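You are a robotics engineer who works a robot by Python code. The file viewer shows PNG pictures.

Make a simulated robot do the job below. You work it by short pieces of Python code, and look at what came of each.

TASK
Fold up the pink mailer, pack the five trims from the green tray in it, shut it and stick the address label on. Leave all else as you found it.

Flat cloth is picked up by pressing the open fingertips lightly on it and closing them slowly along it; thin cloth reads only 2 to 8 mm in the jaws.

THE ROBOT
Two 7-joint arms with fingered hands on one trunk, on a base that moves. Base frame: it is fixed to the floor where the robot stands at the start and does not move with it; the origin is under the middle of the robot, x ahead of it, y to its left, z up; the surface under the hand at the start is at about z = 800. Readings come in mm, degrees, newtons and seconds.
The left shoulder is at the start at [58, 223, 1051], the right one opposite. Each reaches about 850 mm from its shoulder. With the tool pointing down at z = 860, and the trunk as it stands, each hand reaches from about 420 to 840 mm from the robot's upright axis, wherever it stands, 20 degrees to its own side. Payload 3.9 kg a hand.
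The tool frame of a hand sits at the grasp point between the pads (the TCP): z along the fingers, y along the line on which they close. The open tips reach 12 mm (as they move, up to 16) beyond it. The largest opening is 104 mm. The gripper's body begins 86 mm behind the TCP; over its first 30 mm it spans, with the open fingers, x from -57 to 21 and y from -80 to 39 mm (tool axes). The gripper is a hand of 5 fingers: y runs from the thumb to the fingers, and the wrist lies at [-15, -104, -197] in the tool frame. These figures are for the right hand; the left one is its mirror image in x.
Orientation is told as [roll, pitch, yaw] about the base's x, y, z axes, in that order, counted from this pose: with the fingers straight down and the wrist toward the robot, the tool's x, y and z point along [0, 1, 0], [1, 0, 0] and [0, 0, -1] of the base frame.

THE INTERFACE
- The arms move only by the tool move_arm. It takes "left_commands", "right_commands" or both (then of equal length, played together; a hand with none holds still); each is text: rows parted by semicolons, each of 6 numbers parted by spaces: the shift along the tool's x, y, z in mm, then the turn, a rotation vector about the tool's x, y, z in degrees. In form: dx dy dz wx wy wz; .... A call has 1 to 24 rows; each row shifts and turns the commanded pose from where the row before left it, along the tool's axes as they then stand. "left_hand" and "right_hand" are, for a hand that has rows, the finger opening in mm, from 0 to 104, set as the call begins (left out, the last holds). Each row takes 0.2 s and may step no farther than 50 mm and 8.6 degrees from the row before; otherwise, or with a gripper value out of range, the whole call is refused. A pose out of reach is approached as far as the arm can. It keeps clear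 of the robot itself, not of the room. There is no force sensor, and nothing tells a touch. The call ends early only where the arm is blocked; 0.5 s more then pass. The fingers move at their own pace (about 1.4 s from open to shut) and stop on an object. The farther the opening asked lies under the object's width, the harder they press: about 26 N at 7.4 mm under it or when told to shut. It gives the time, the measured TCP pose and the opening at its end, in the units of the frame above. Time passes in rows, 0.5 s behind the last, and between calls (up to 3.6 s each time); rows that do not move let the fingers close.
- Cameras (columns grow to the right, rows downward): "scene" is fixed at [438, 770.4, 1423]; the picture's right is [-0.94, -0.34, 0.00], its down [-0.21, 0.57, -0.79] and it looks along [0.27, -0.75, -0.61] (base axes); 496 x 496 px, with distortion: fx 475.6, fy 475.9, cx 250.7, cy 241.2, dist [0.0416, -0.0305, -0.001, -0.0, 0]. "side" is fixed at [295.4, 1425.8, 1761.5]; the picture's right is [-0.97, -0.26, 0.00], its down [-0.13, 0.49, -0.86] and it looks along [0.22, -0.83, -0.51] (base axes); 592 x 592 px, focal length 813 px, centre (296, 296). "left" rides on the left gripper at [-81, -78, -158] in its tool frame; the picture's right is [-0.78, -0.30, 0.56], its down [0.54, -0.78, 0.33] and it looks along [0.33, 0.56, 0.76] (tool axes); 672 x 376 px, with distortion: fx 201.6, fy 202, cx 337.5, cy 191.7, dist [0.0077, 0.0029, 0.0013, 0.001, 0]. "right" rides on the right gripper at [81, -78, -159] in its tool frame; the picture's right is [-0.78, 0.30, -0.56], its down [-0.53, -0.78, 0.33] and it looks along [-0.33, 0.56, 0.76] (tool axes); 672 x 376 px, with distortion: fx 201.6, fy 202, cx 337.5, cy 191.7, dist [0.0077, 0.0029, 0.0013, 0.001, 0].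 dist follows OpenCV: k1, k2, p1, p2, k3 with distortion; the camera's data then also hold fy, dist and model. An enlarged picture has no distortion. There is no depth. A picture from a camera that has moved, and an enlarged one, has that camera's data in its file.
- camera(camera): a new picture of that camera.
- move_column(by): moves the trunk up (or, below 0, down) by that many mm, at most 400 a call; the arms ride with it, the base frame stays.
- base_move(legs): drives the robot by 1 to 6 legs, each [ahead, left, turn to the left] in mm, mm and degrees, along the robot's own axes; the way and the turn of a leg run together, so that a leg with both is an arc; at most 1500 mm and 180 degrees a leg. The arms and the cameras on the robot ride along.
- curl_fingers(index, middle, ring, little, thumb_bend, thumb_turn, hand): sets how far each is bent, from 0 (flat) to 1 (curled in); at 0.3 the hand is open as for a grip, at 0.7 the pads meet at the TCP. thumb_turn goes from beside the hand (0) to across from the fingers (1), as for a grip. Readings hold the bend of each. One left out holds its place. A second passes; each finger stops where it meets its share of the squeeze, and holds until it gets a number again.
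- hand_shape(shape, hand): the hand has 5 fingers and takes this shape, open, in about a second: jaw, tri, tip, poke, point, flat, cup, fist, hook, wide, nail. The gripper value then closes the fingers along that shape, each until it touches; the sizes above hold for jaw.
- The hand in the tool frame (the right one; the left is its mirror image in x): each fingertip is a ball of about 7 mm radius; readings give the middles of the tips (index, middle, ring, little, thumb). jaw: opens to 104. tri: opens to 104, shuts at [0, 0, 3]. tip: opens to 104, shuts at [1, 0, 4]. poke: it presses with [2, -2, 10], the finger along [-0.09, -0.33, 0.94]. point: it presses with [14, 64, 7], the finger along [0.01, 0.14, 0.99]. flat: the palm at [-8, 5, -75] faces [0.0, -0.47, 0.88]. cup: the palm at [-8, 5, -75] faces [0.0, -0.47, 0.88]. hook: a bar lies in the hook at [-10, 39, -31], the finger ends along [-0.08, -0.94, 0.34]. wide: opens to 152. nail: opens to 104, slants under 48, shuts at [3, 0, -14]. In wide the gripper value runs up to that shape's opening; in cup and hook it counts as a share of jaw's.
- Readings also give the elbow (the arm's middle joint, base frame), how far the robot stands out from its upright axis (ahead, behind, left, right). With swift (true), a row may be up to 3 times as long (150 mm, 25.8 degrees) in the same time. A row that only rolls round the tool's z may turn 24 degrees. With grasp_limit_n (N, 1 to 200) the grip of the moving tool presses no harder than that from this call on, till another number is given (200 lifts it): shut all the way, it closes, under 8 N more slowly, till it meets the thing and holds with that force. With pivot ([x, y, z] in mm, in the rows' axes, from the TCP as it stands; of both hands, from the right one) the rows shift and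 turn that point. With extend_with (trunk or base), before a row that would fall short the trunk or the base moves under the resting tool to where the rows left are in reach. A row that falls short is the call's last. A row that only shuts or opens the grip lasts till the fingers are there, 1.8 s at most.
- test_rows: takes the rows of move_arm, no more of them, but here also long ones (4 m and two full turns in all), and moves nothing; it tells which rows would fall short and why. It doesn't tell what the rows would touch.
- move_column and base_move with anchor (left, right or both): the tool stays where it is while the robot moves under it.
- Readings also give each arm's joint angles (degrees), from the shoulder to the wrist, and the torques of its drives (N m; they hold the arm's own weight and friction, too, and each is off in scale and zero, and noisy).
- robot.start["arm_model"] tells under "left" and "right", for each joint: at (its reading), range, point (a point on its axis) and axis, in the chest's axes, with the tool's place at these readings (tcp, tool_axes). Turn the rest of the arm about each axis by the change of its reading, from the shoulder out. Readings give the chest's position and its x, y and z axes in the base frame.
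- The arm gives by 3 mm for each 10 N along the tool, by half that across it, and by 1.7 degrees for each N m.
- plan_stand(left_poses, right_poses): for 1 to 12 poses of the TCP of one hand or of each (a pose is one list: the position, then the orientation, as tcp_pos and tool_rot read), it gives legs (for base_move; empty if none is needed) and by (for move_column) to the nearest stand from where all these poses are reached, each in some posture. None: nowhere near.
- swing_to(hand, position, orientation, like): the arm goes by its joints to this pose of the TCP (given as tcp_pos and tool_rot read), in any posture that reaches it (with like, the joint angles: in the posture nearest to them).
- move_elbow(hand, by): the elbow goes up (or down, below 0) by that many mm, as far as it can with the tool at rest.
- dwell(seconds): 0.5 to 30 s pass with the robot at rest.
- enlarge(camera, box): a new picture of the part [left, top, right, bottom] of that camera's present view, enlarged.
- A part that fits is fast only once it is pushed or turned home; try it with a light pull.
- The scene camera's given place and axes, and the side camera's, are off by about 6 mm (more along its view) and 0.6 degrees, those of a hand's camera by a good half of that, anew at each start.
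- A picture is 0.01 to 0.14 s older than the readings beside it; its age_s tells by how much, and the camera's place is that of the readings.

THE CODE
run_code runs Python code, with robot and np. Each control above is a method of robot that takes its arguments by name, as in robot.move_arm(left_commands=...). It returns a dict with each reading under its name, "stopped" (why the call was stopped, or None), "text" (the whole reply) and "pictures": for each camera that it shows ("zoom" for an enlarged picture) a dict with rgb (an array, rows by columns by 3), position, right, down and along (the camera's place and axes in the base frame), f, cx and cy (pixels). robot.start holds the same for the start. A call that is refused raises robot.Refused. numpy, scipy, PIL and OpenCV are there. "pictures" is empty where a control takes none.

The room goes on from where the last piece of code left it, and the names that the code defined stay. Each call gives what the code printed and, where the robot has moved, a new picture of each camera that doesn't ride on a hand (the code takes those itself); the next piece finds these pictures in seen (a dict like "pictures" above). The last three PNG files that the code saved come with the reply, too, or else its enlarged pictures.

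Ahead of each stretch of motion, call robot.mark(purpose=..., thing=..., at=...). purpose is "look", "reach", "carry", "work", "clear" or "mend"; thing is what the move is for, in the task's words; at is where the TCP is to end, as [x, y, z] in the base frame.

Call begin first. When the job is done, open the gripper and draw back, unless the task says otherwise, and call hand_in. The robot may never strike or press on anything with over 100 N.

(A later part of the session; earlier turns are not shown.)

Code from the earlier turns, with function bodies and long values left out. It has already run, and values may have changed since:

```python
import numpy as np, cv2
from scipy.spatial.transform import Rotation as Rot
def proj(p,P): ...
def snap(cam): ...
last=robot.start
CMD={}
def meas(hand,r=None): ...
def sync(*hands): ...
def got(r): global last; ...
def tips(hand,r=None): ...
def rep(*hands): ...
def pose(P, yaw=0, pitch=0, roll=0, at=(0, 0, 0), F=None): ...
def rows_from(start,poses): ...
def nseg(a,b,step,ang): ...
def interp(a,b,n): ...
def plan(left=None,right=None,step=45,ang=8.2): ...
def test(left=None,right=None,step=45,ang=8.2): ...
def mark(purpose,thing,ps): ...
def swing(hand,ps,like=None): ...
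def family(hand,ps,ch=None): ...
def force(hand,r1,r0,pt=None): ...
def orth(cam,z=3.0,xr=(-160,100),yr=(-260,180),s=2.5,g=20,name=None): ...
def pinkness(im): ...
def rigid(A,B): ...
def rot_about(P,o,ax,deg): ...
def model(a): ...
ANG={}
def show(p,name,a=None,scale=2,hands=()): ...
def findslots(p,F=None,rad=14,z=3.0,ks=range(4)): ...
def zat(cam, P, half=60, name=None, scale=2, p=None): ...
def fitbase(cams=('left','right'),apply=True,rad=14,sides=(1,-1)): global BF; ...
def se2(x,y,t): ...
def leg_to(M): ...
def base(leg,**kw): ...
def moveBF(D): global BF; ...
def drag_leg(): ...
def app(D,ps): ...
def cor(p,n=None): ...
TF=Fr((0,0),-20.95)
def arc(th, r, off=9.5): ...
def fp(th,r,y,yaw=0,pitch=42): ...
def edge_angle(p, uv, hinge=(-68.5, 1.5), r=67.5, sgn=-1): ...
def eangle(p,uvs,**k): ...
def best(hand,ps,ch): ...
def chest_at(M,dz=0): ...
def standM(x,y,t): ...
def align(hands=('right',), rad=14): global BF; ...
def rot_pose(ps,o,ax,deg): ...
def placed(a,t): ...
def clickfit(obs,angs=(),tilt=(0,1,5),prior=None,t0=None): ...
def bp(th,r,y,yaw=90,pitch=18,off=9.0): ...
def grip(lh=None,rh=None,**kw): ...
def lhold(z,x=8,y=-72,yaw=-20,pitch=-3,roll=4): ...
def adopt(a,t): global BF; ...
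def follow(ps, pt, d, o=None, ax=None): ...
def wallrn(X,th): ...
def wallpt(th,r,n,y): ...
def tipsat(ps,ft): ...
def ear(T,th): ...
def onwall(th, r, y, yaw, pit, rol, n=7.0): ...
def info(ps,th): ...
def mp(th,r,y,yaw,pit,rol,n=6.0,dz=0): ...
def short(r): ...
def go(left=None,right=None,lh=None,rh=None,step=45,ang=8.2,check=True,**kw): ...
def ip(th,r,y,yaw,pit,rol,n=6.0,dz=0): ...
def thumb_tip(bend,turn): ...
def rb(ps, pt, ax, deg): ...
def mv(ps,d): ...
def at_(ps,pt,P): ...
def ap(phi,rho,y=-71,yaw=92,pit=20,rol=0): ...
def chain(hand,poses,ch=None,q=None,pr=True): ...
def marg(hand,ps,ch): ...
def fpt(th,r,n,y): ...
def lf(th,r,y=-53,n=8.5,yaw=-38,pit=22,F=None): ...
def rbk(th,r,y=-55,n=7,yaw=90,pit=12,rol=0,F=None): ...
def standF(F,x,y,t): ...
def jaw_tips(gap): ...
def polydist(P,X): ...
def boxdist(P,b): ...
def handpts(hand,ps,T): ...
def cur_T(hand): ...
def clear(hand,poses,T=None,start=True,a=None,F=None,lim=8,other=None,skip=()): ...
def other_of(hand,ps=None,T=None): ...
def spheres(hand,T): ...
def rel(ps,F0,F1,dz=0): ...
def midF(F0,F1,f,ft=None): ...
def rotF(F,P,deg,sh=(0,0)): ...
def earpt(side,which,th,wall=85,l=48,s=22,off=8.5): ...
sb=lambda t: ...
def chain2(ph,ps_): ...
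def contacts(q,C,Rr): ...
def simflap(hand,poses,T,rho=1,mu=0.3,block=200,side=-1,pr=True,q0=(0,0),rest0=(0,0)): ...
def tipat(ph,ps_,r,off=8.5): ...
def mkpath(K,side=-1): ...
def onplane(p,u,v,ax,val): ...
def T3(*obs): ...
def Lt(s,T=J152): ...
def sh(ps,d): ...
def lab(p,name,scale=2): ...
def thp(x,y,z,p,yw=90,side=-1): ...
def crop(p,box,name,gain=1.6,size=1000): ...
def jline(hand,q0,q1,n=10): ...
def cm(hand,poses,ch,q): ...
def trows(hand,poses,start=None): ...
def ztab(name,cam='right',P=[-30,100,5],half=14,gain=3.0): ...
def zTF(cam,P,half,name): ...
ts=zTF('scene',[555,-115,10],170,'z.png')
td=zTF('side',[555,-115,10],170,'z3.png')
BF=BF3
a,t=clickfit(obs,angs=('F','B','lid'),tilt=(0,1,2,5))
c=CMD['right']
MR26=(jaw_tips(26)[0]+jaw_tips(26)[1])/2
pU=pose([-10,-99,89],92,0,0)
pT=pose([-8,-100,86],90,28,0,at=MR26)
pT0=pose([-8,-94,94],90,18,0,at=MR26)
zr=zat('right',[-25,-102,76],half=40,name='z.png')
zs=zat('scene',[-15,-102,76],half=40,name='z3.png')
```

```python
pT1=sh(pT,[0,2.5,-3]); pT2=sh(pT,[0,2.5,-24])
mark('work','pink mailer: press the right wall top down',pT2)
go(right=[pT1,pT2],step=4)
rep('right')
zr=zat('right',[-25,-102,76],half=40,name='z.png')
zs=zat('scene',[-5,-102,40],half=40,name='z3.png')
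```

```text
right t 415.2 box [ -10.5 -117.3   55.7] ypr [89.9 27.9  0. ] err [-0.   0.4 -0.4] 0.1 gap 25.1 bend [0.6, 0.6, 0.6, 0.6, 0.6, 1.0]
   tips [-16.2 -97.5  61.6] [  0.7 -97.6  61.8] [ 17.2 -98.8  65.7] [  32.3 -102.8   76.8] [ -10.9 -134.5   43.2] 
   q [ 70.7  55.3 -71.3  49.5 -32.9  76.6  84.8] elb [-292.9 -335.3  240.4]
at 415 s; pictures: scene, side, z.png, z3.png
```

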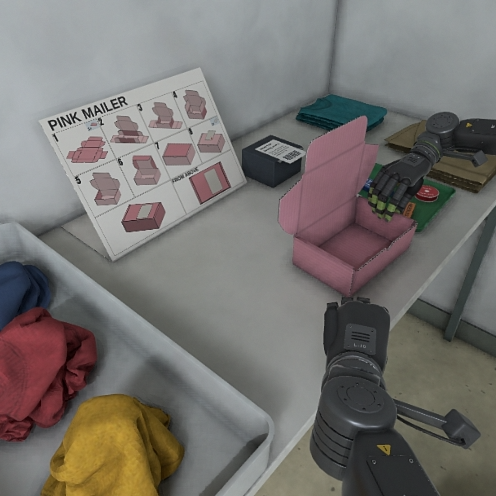

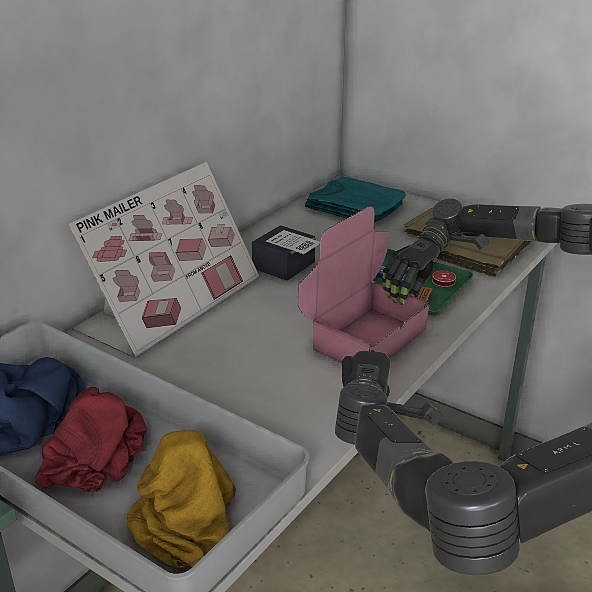

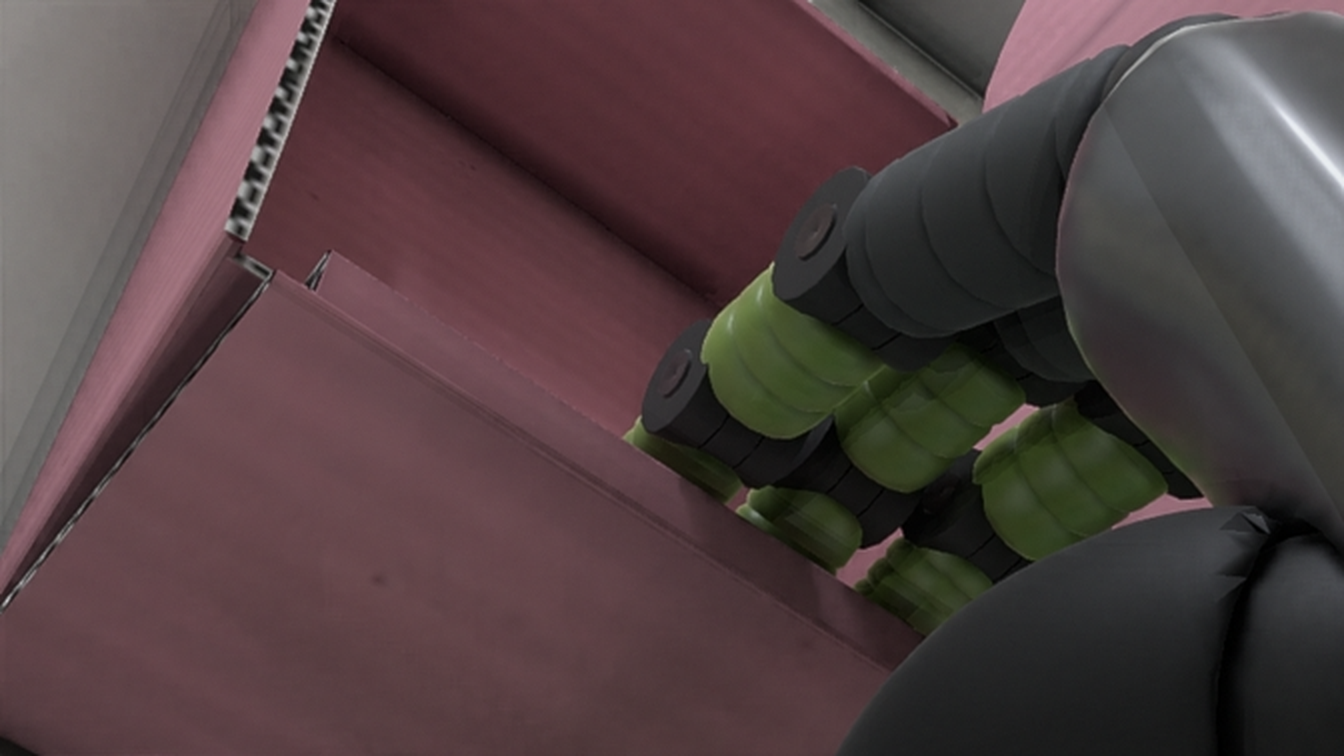

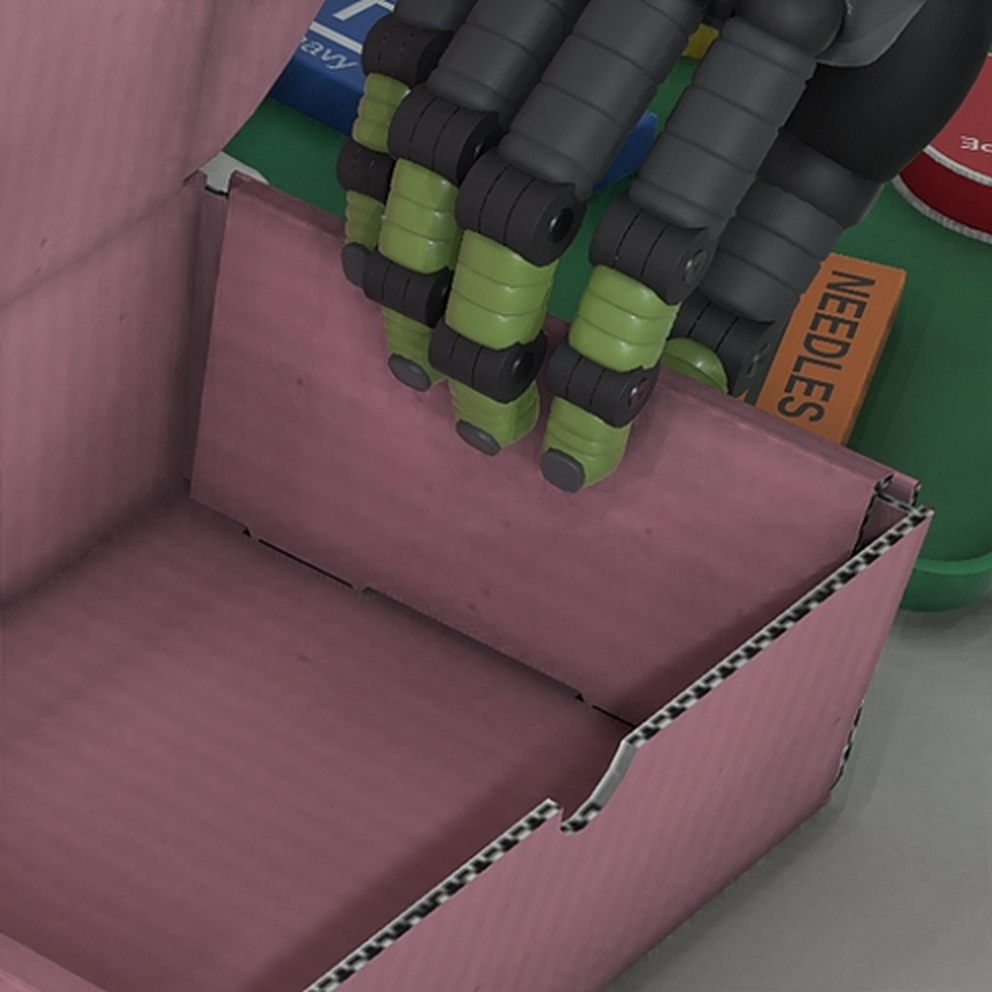

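```python
print('S2',T3((zr,329,251),(zs,874,480)),'outer',T3((zr,274,270),(zs,918,484)))
print('index',T3((zr,690,450),(zs,585,447)))
print(onplane(zr,329,251,2,71.1),onplane(zr,890,600,2,71.1))
print(onplane(zs,874,480,2,71.1),onplane(zs,230,192,2,71.1))
```

```text
S2 (array([ -65.5, -112.3,   71.4]), [0.7, 0.7]) outer (array([ -69.9, -118.8,   70. ]), [1.1, 1.1])
index (array([-18.4, -96.1,  65.1]), [3.3, 3.3])
[ -64.6 -111.1   71.1] [   9.7 -106.9   71.1]
[ -66.1 -112.3   71.1] [  64.9 -108.2   71.1]
at 415 s; pictures: none, as the robot has not moved
```

```python
BF=rotF(BF,[0,-104],1.8,(0.3,-8.1))
pT0=pose([-8,-86,88],90,30,0,at=MR26); pT=pose([-8,-102,86],90,33,0,at=MR26)
mark('mend','pink mailer: top of the right wall',pT)
go(right=[pT0,pT,sh(pT,[0,0,-8])],step=[14,14,4])
rep('right')
zr=zat('right',[-25,-102,76],half=40,name='z.png')
zs=zat('scene',[-5,-102,60],half=40,name='z3.png')
```

```text
right t 416.9 box [ -10.4 -118.7   72.2] ypr [90.4 33.1 -0.2] err [0.1 2.9 1.8] 0.4 gap 26.4 bend [0.6, 0.6, 0.6, 0.6, 0.6, 1.0]
   tips [-16.3 -99.6  79.9] [  0.6 -99.5  80.1] [  17.1 -101.    83.9] [  32.1 -106.    95.5] [ -10.6 -134.7   58.2] 
   q [ 70.8  53.5 -69.   42.2 -29.6  84.5  81.3] elb [-294.9 -308.3  239.1]
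at 417 s; pictures: scene, side, z.png, z3.png
```

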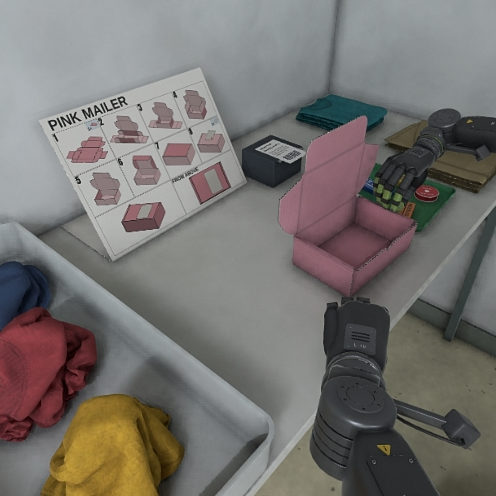

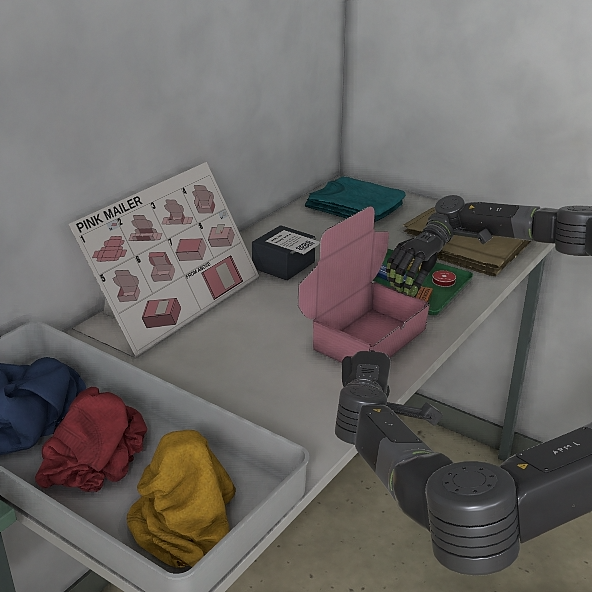

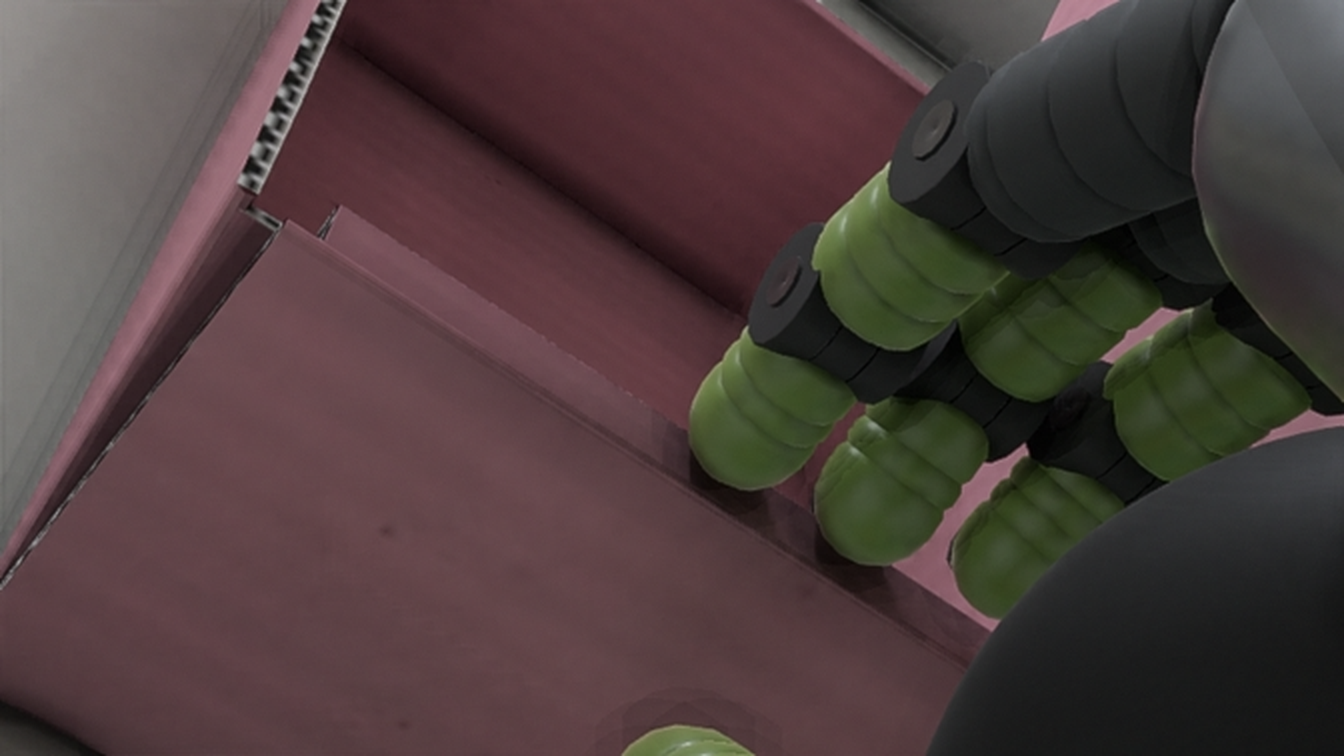

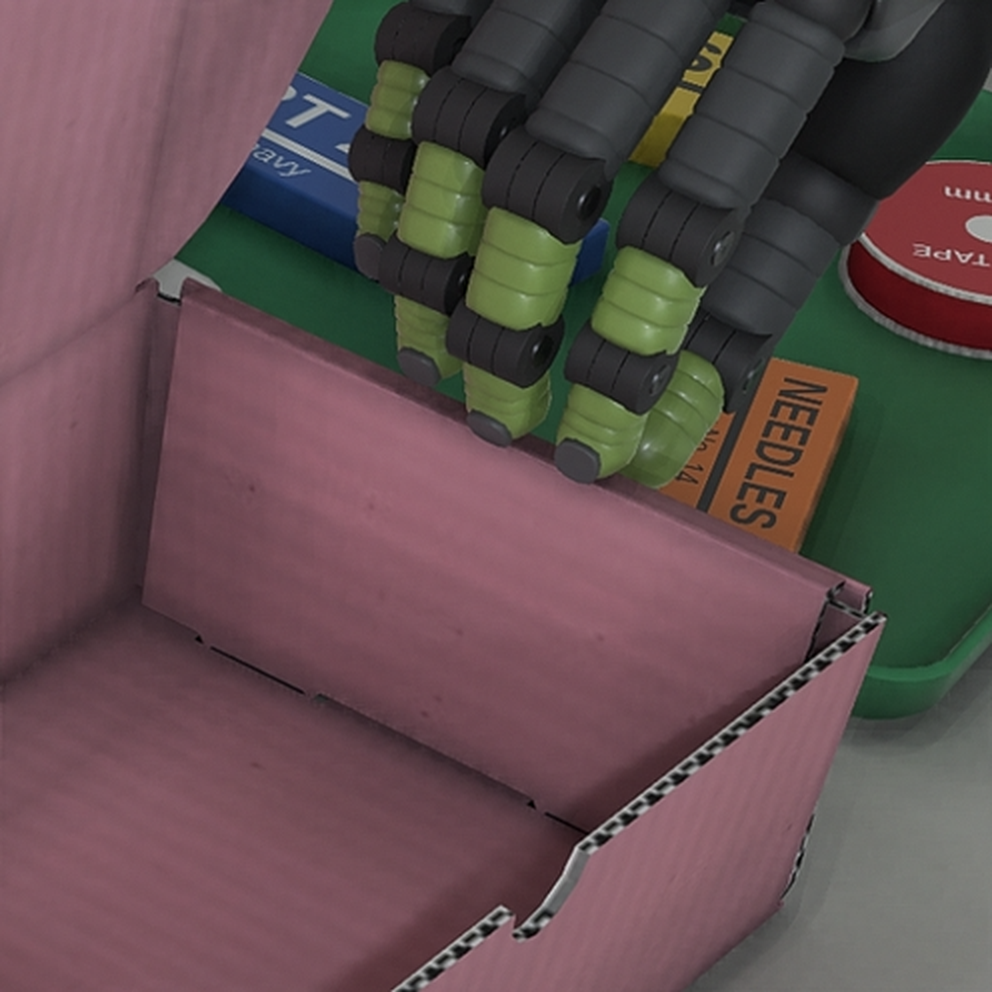

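```python
mark('work','pink mailer: press the right wall top down',sh(pT,[0,-3,-24]))
go(right=[sh(pT,[0,-1,-3]),sh(pT,[0,-3,-3]),sh(pT,[0,-3,-15])],step=4)
rep('right')
zr=zat('right',[-25,-102,76],half=40,name='z.png')
zs=zat('scene',[-5,-102,40],half=40,name='z3.png')
```

```text
right t 418.7 box [ -11.6 -124.5   71.2] ypr [90.4 33.9 -0.5] err [-1.1  0.1  7.8] 1.0 gap 27.8 bend [0.6, 0.58, 0.6, 0.6, 0.6, 1.0]
   tips [ -17.8 -104.9   79.6] [  -0.5 -102.9   80.7] [  16.  -107.1   83.3] [  30.9 -112.2   94.9] [ -11.7 -140.3   56.9] 
   q [ 70.6  52.8 -68.6  40.  -29.2  85.9  80.1] elb [-292.8 -307.   235.8]
at 419 s; pictures: scene, side, z.png, z3.png
```

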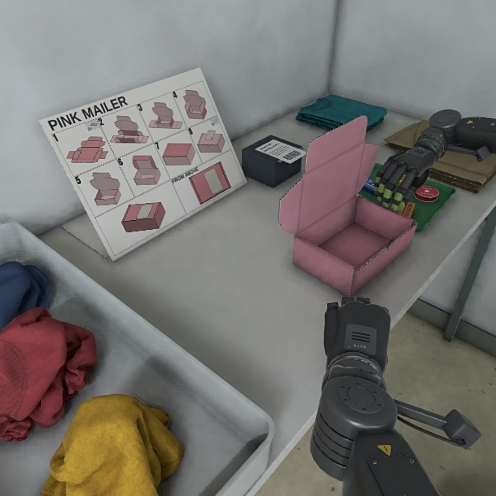

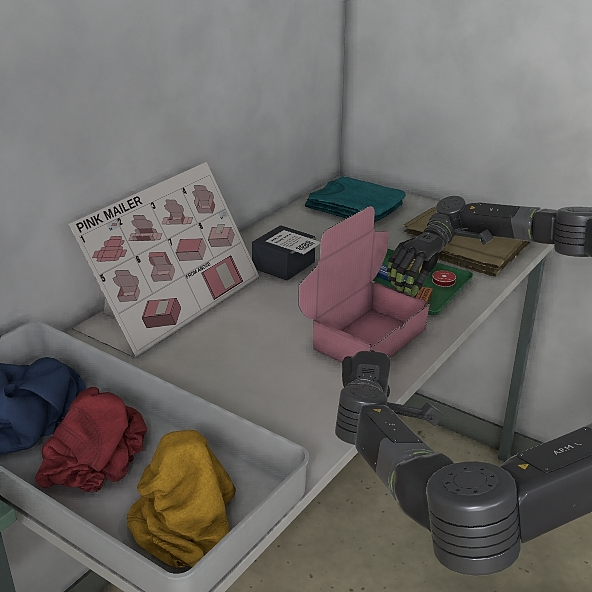

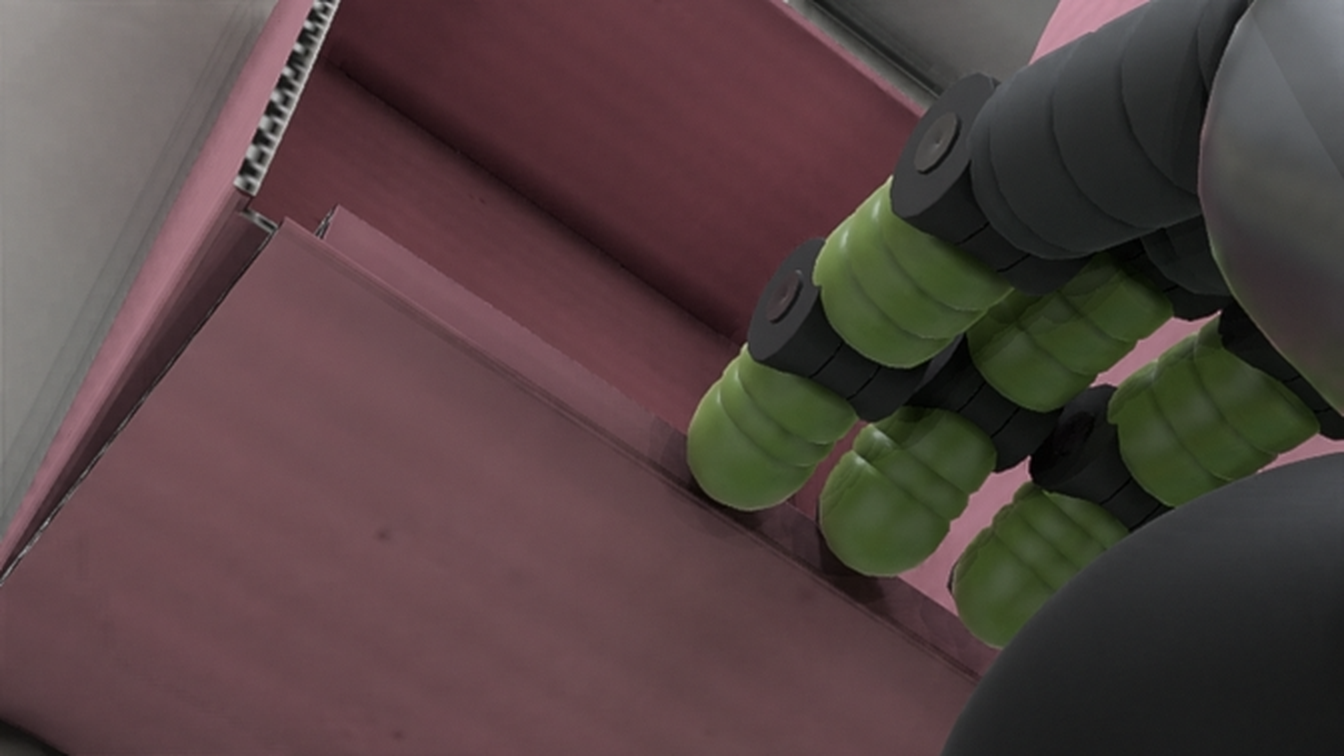

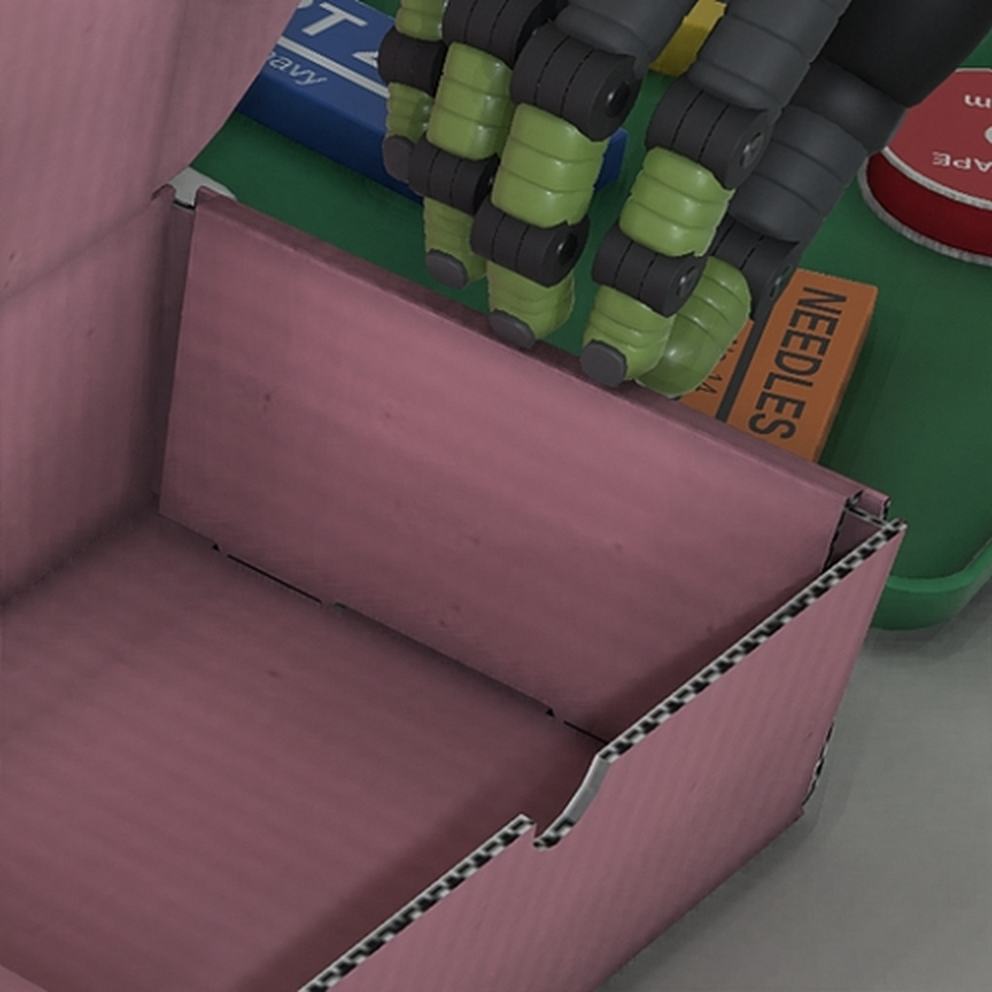

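```python
go(right=[sh(pT,[0,-3,-28])],step=4)
rep('right')
zr=zat('right',[-25,-102,76],half=40,name='z.png')
zs=zat('scene',[-5,-102,40],half=40,name='z3.png')
```

```text
right t 420.0 box [  -9.8 -124.6   68.9] ypr [90.9 35.1 -1.5] err [ 0.7  0.  18.5] 2.4 gap 28.1 bend [0.59, 0.58, 0.6, 0.6, 0.6, 1.0]
   tips [ -16.1 -105.1   77.7] [   1.2 -103.2   79. ] [  17.6 -107.5   81.7] [  32.4 -112.9   93.4] [  -9.8 -140.1   54.3] 
   q [ 69.8  51.9 -68.   37.9 -28.3  86.7  78.2] elb [-292.4 -298.3  231.5]
at 420 s; pictures: scene, side, z.png, z3.png
```

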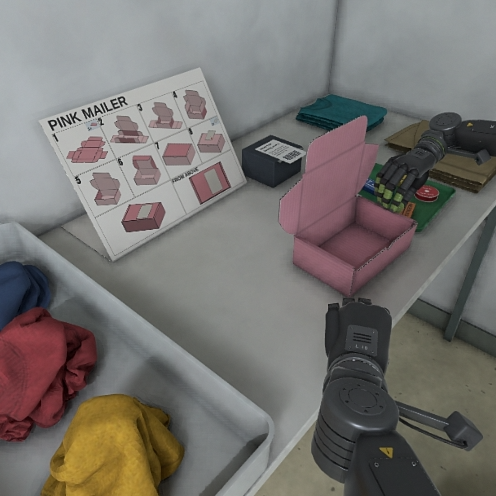

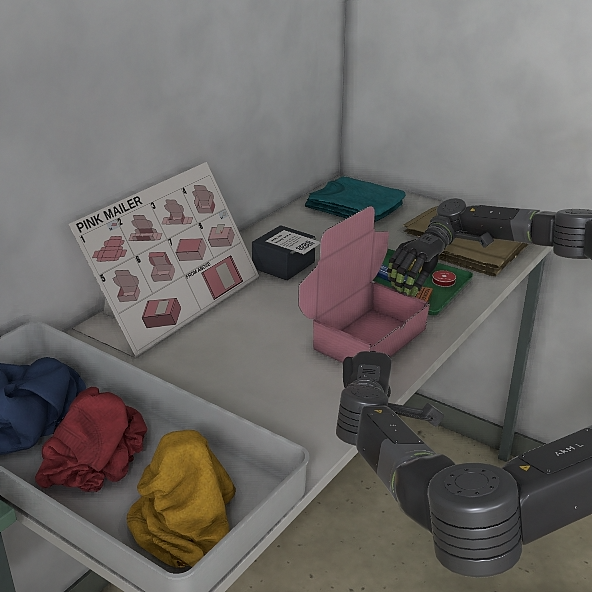

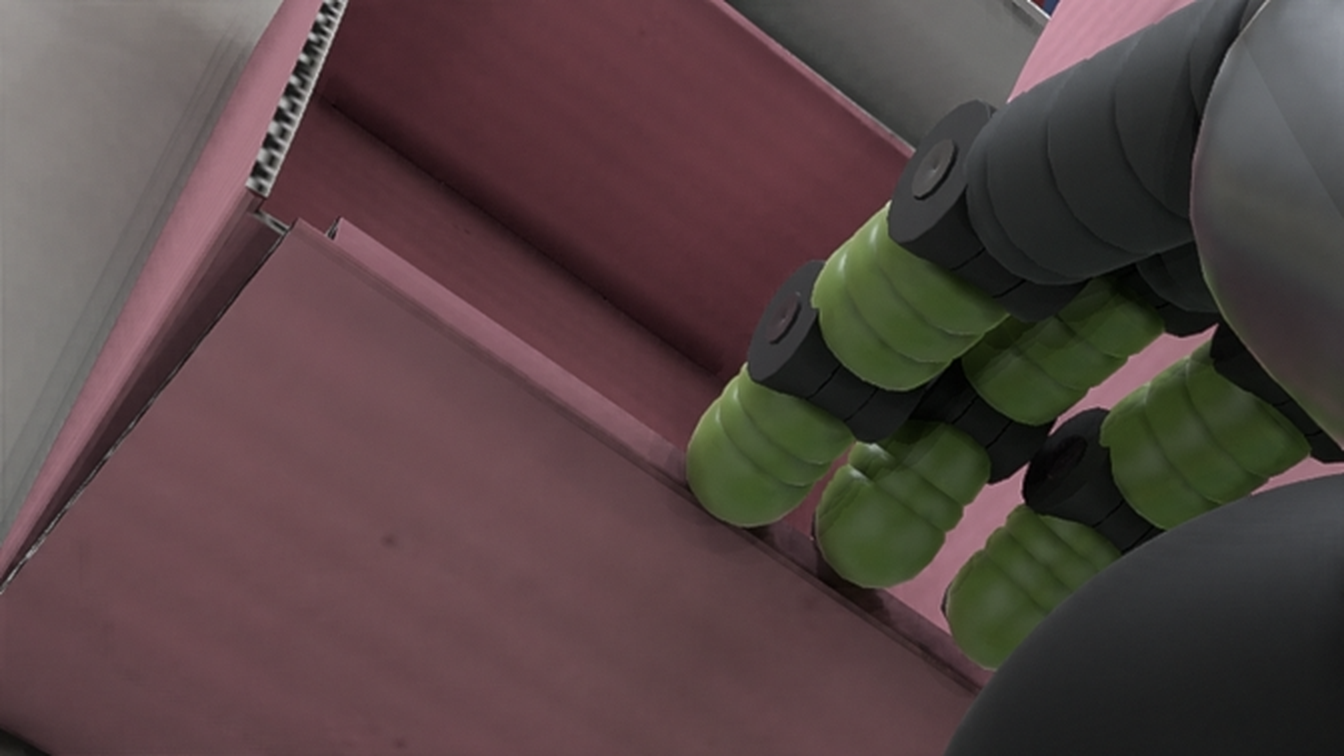

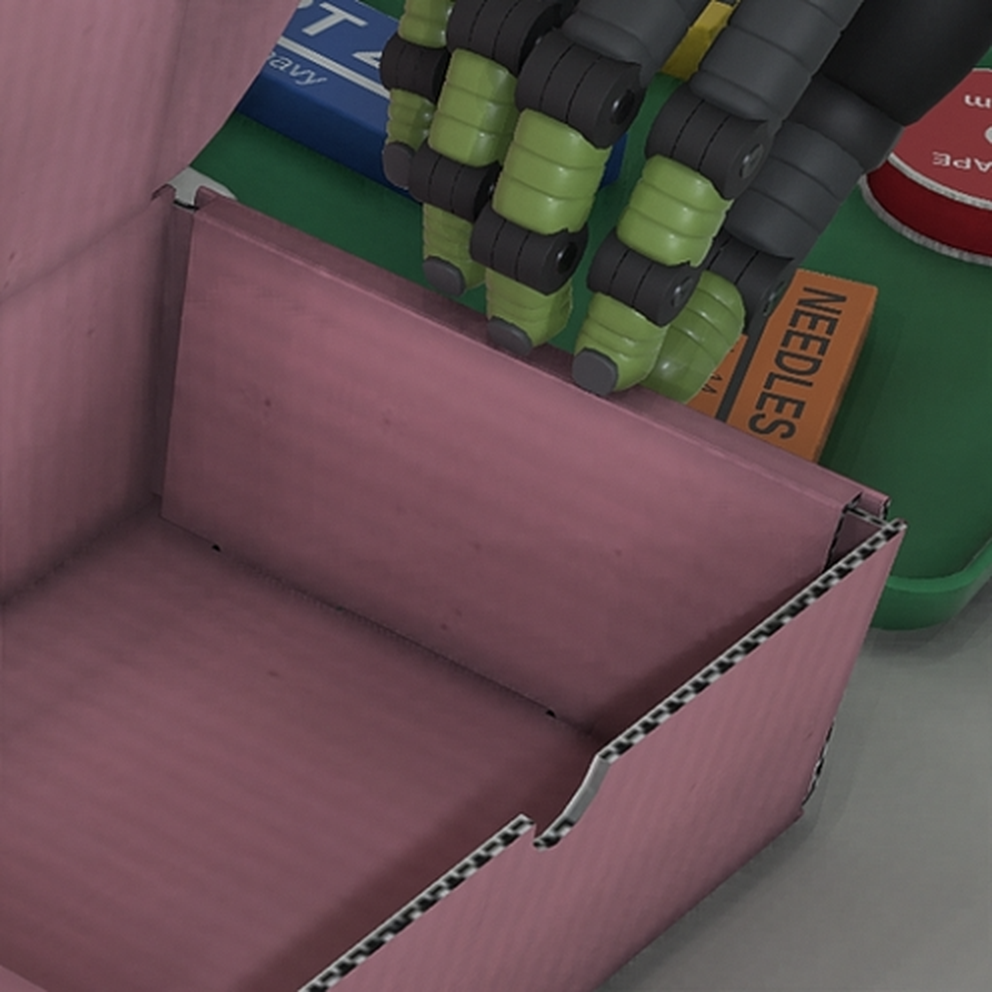

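```python
def TT(*obs):
    X,e=T3(*obs); return TF.l(BF.w(X)).round(1),e
def oz(p,u,v,z): return TF.l(BF.w(onplane(p,u,v,2,z))).round(1)
print('zips',TT((td,221,477),(ts,175,379)),TT((td,626,645),(ts,525,553)),TT((td,711,601),(ts,602,513)),TT((td,626,682),(ts,524,582)))
print('needles',[TT((td,*a_),(ts,*b_)) for a_,b_ in [((786,681),(671,589)),((885,696),(761,611)),((828,820),(714,727)),((729,805),(621,703)),((826,851),(711,751))]])
print('tape',TT((td,984,592),(ts,848,516)))
print('pins',TT((td,596,483),(ts,496,398)))
print('tray corner',TT((td,905,890),(ts,782,800)))
ts2=zTF('scene',[510,-140,10],110,'z.png'); td2=zTF('side',[510,-140,10],110,'z3.png')
for k,v in list(globals().items()):
    if isinstance(v,dict) and 'rgb' in v and 'position' in v and v['f']>1500:
        uv=proj(v,TF.w([600,-100,10]))[0]; H,W=v['rgb'].shape[:2]
        if 0.2*W<uv[0]<.8*W and .2*H<uv[1]<.8*H: print(k,round(v['f']),uv.round())
```

```text
zips (array([ 688.9, -129. ,    0.2]), [0.2, 0.2]) (array([534.2, -93.9,   8.6]), [1.0, 1.0]) (array([ 526.4, -130.1,    9.6]), [0.3, 0.3]) (array([531.7, -91. ,  -0.6]), [0.4, 0.4])
needles [(array([ 488.6, -104.2,    8.1]), [0.1, 0.1]), (array([ 459.8, -106.8,   11.1]), [0.5, 0.5]), (array([441.9, -38.2,  10.5]), [0.5, 0.5]), (array([473.1, -42. ,   3.1]), [0.2, 0.2]), (array([441. , -37.3,   2.1]), [0.0, 0.0])]
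tape (array([ 461.6, -171.6,   15. ]), [0.0, 0.0])
pins (array([ 598.8, -195.7,   -2.6]), [0.1, 0.1])
tray corner (array([413. , -27.2,   3.6]), [1.0, 1.0])
ts 1808 [179. 235.]
td 3439 [216. 285.]
at 420 s; pictures: z.png, z3.png
```

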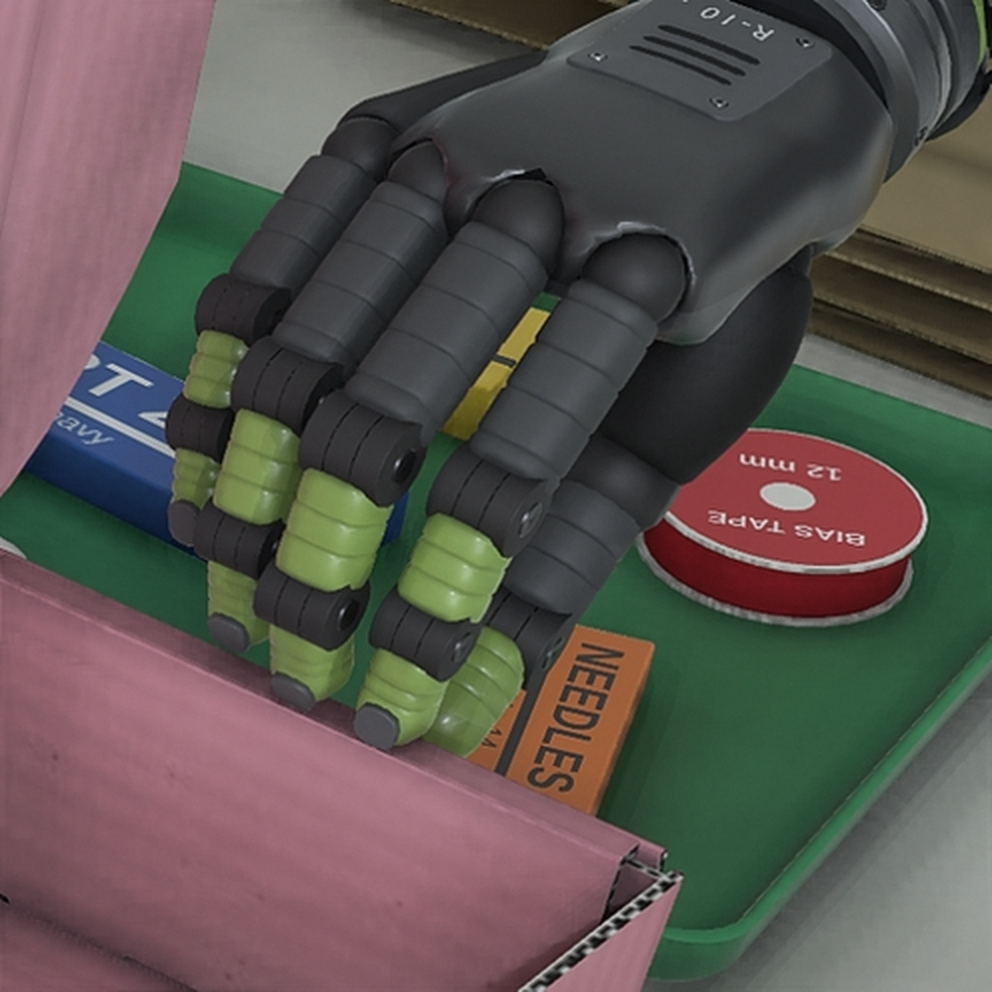

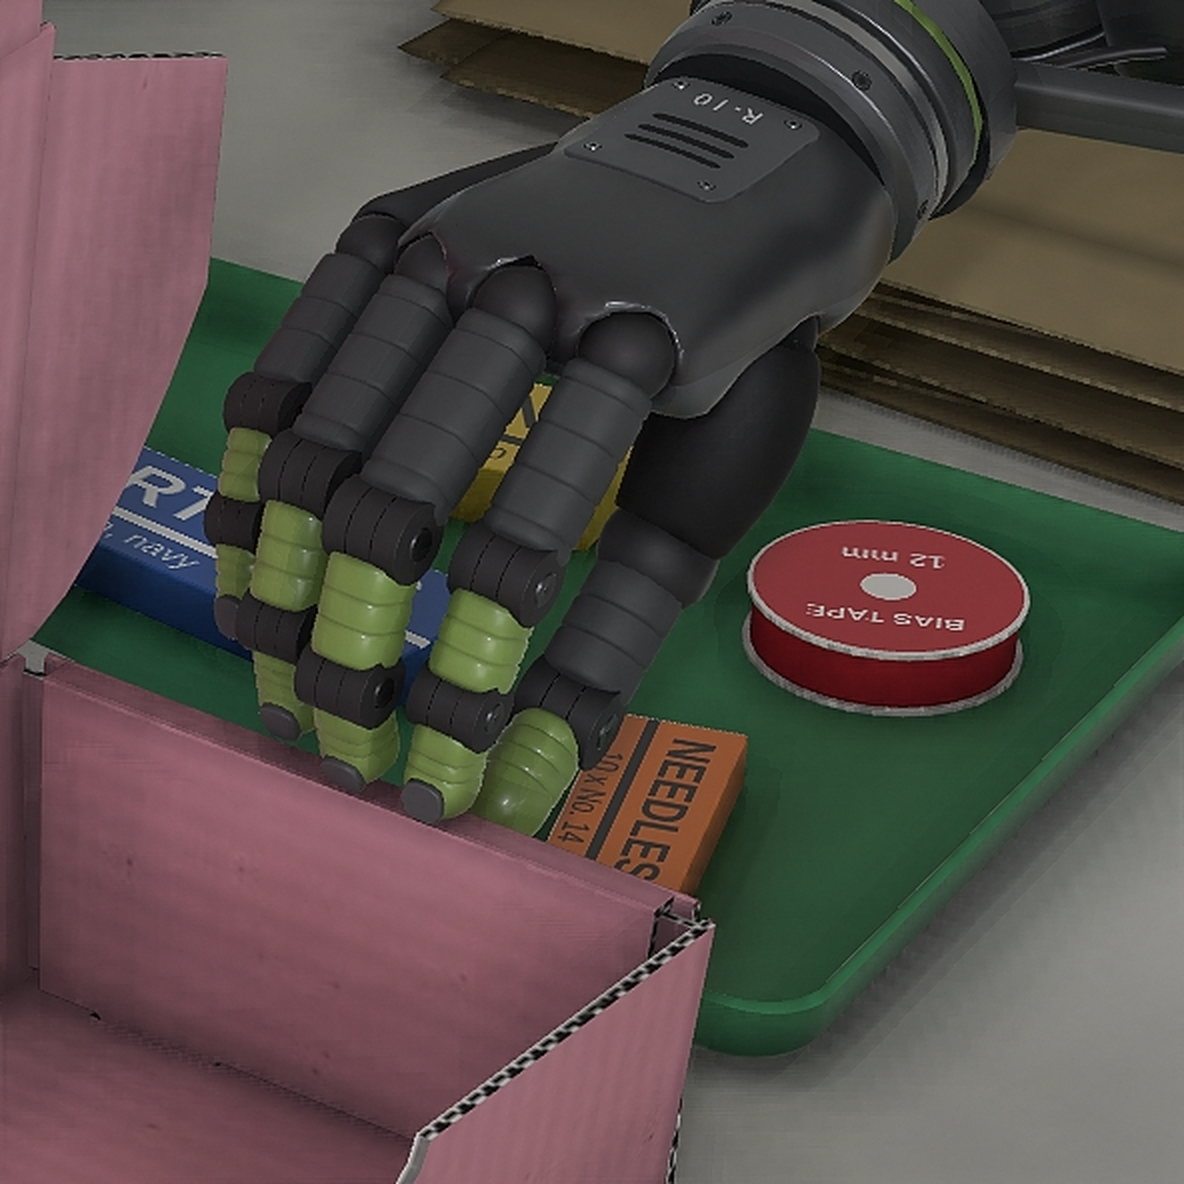

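```python
print(TF.l(BF.c),BF.th-TF.th, TF.l(np.r_[last['robot x, y, heading'][:2],0]), last['robot x, y, heading'][2]-TF.th)
m=model(dict(ANG,lid=0,B=90)); print(m['dL'].round(1).tolist()); print(m['T'].round(1).tolist())
nF=np.array([0,-.47,.883]); fF=np.array([0,.883,.47])
def flatR(side,tilt=30,toe=0):
    # side=+1 left hand, -1 right hand; palm faces the box's middle, fingers ahead, tilted down and toed in
    n=np.array([0,-side,0.]); f=np.array([1.,0,0])
    Q=Rot.from_euler('z',-side*toe,degrees=True).as_matrix()@Rot.from_euler('y',tilt,degrees=True).as_matrix()
    f=Q@f; n=Q@n
    A=np.c_[np.cross(fF,nF),fF,nF]; B=np.c_[np.cross(f,n),f,n]
    u,_,vt=np.linalg.svd(B@np.linalg.inv(A)); return u@vt
def flatP(side,P,pt,tilt=30,toe=0):
    R=BF.R@flatR(side,tilt,toe); return BF.w(P)-R@np.array(pt,float),R
FT=np.array([0,100,-25.])
PS={'right':[pose([608,-110,15],78,0,0,F=TF),pose([625,-38,15],85,0,0,F=TF),pose([560,-188,15],80,0,0,F=TF),pose([465,-72,15],15,0,0,F=TF),pose([462,-170,15],20,0,0,F=TF),pose([15,0,20],0,0,0),pose([-20,50,100],0,0,0),
    pose([70,0,245],0,20,0),pose([30,0,190],0,85,0),flatP(-1,[75,-165,150],FT,30,15),flatP(-1,[-20,-103,110],FT,30,0),pose([-30,0,120],0,40,0),pose([760,-20,75],0,55,0,F=TF),pose([-55,-25,80],0,70,0)],
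    'left':[flatP(1,[75,165,150],FT,30,15),flatP(1,[-20,103,110],FT,30,0),pose([30,-25,85],-45,35,0)]}
for st in [(-70,110,0),(-50,90,0),(-100,110,0),(-60,120,-8)]:
    M=standF(TF,*st); ch=chest_at(M)
    print(st,[int(marg(hd,p,ch)) for hd in PS for p in PS[hd]])
```

```text
[475.2 152.5   0. ] -3.781455576986211 [-163.1  281.9 -799. ] 12.049999999999999
[[68.5, 97.0, 72.0], [68.0, 112.0, 76.0], [67.5, 126.0, 85.0], [67.1, 138.0, 99.0], [66.5, 156.0, 130.0], [66.5, 156.0, 175.0], [68.5, 97.0, 196.0], [68.5, 97.0, 72.0]]
[[68.5, -92.0, 203.0], [68.6, -92.0, 251.0], [68.7, -86.0, 261.0], [68.7, -76.0, 265.0], [68.7, 76.0, 265.0], [68.7, 86.0, 261.0], [68.6, 92.0, 251.0], [68.5, 92.0, 203.0], [68.5, -92.0, 203.0]]
(-70, 110, 0) [-99, -99, 13, 39, 43, 26, 17, 20, 30, 26, 11, 21, 25, 34, 37, 9, 45]
(-50, 90, 0) [2, -99, 29, 35, 37, 23, 15, 17, 27, 22, 9, 18, 28, 32, 34, 5, 40]
(-100, 110, 0) [-99, -99, -99, 43, 50, 25, 20, 25, 29, 33, 16, 24, -99, 34, 44, 15, 46]
(-60, 120, -8) [-99, -99, -98, 42, 48, 20, 14, 20, 24, 31, 14, 23, -87, 31, 28, 1, 35]
at 420 s; pictures: none, as the robot has not moved
```

```python
import time, inspect
print(PS if 'PS' in globals() else None)
s=snap('scene'); lab(s,'s.png'); d=snap('side'); lab(d,'d.png'); r_=snap('right'); lab(r_,'r.png')
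```

```text
{'right': [(array([ 528.5, -320.1,  814. ]), array([[-0.8,  0.5,  0. ],
       [ 0.5,  0.8,  0. ],
       [ 0. ,  0. , -1. ]])), (array([ 570.1, -259. ,  814. ]), array([[-0.9,  0.4,  0. ],
       [ 0.4,  0.9,  0. ],
       [ 0. ,  0. , -1. ]])), (array([ 455.8, -375.8,  814. ]), array([[-0.9,  0.5,  0. ],
       [ 0.5,  0.9,  0. ],
       [ 0. ,  0. , -1. ]])), (array([ 408.5, -233.5,  814. ]), array([[ 0.1,  1. ,  0. ],
       [ 1. , -0.1,  0. ],
       [ 0. ,  0. , -1. ]])), (array([ 370.7, -324. ,  814. ]), array([[ 0.,  1.,  0.],
       [ 1., -0.,  0.],
       [ 0.,  0., -1.]])), (array([511.9, -33.7, 819. ]), array([[ 0.4,  0.9,  0. ],
       [ 0.9, -0.4,  0. ],
       [ 0. ,  0. , -1. ]])), (array([501.1,  26.3, 899. ]), array([[ 0.4,  0.9,  0. ],
       [ 0.9, -0.4,  0. ],
       [ 0. ,  0. , -1. ]])), (array([ 561.9,  -56.8, 1044. ]), array([[ 0.4,  0.9,  0.3],
       [ 0.9, -0.4, -0.1],
       [ 0. ,  0.3, -0.9]])), (array([525.6, -40. , 989. ]), array([[ 0.4,  0.1,  0.9],
       [ 0.9, -0. , -0.4],
       [ 0. ,  1. , -0.1]])), (array([ 443.8, -129.4,  987.3]), array([[ 0.5,  0.7,  0.6],
       [-0.1, -0.6,  0.8],
       [ 0.9, -0.4, -0.2]])), (array([405.8, -22.2, 947.3]), array([[ 0.5,  0.5,  0.7],
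       [-0.2, -0.7,  0.6],
       [ 0.9, -0.4, -0.2]])), (array([471.1, -14.9, 919. ]), array([[ 0.4,  0.7,  0.6],
       [ 0.9, -0.3, -0.3],
       [ 0. ,  0.6, -0.8]])), (array([ 702.6, -290.4,  874. ]), array([[ 0.4,  0.5,  0.8],
       [ 0.9, -0.2, -0.3],
       [ 0. ,  0.8, -0.6]])), (array([437.9, -27.2, 879. ]), array([[ 0.4,  0.3,  0.9],
       [ 0.9, -0.1, -0.4],
       [ 0. ,  0.9, -0.3]]))], 'left': [(array([540.4,  80.3, 987.3]), array([[-0.4,  0.9, -0.3],
       [ 0.3, -0.1, -0.9],
       [-0.9, -0.4, -0.2]])), (array([434.2,  39.5, 947.3]), array([[-0.5,  0.9,  0. ],
       [ 0.2,  0.1, -1. ],
       [-0.9, -0.4, -0.2]])), (array([515.1, -62.7, 884. ]), array([[ 0.9,  0.3,  0.2],
       [ 0.3, -0.8, -0.5],
       [-0. ,  0.6, -0.8]]))]}
at 420 s; pictures: s.png, d.png, r.png
```

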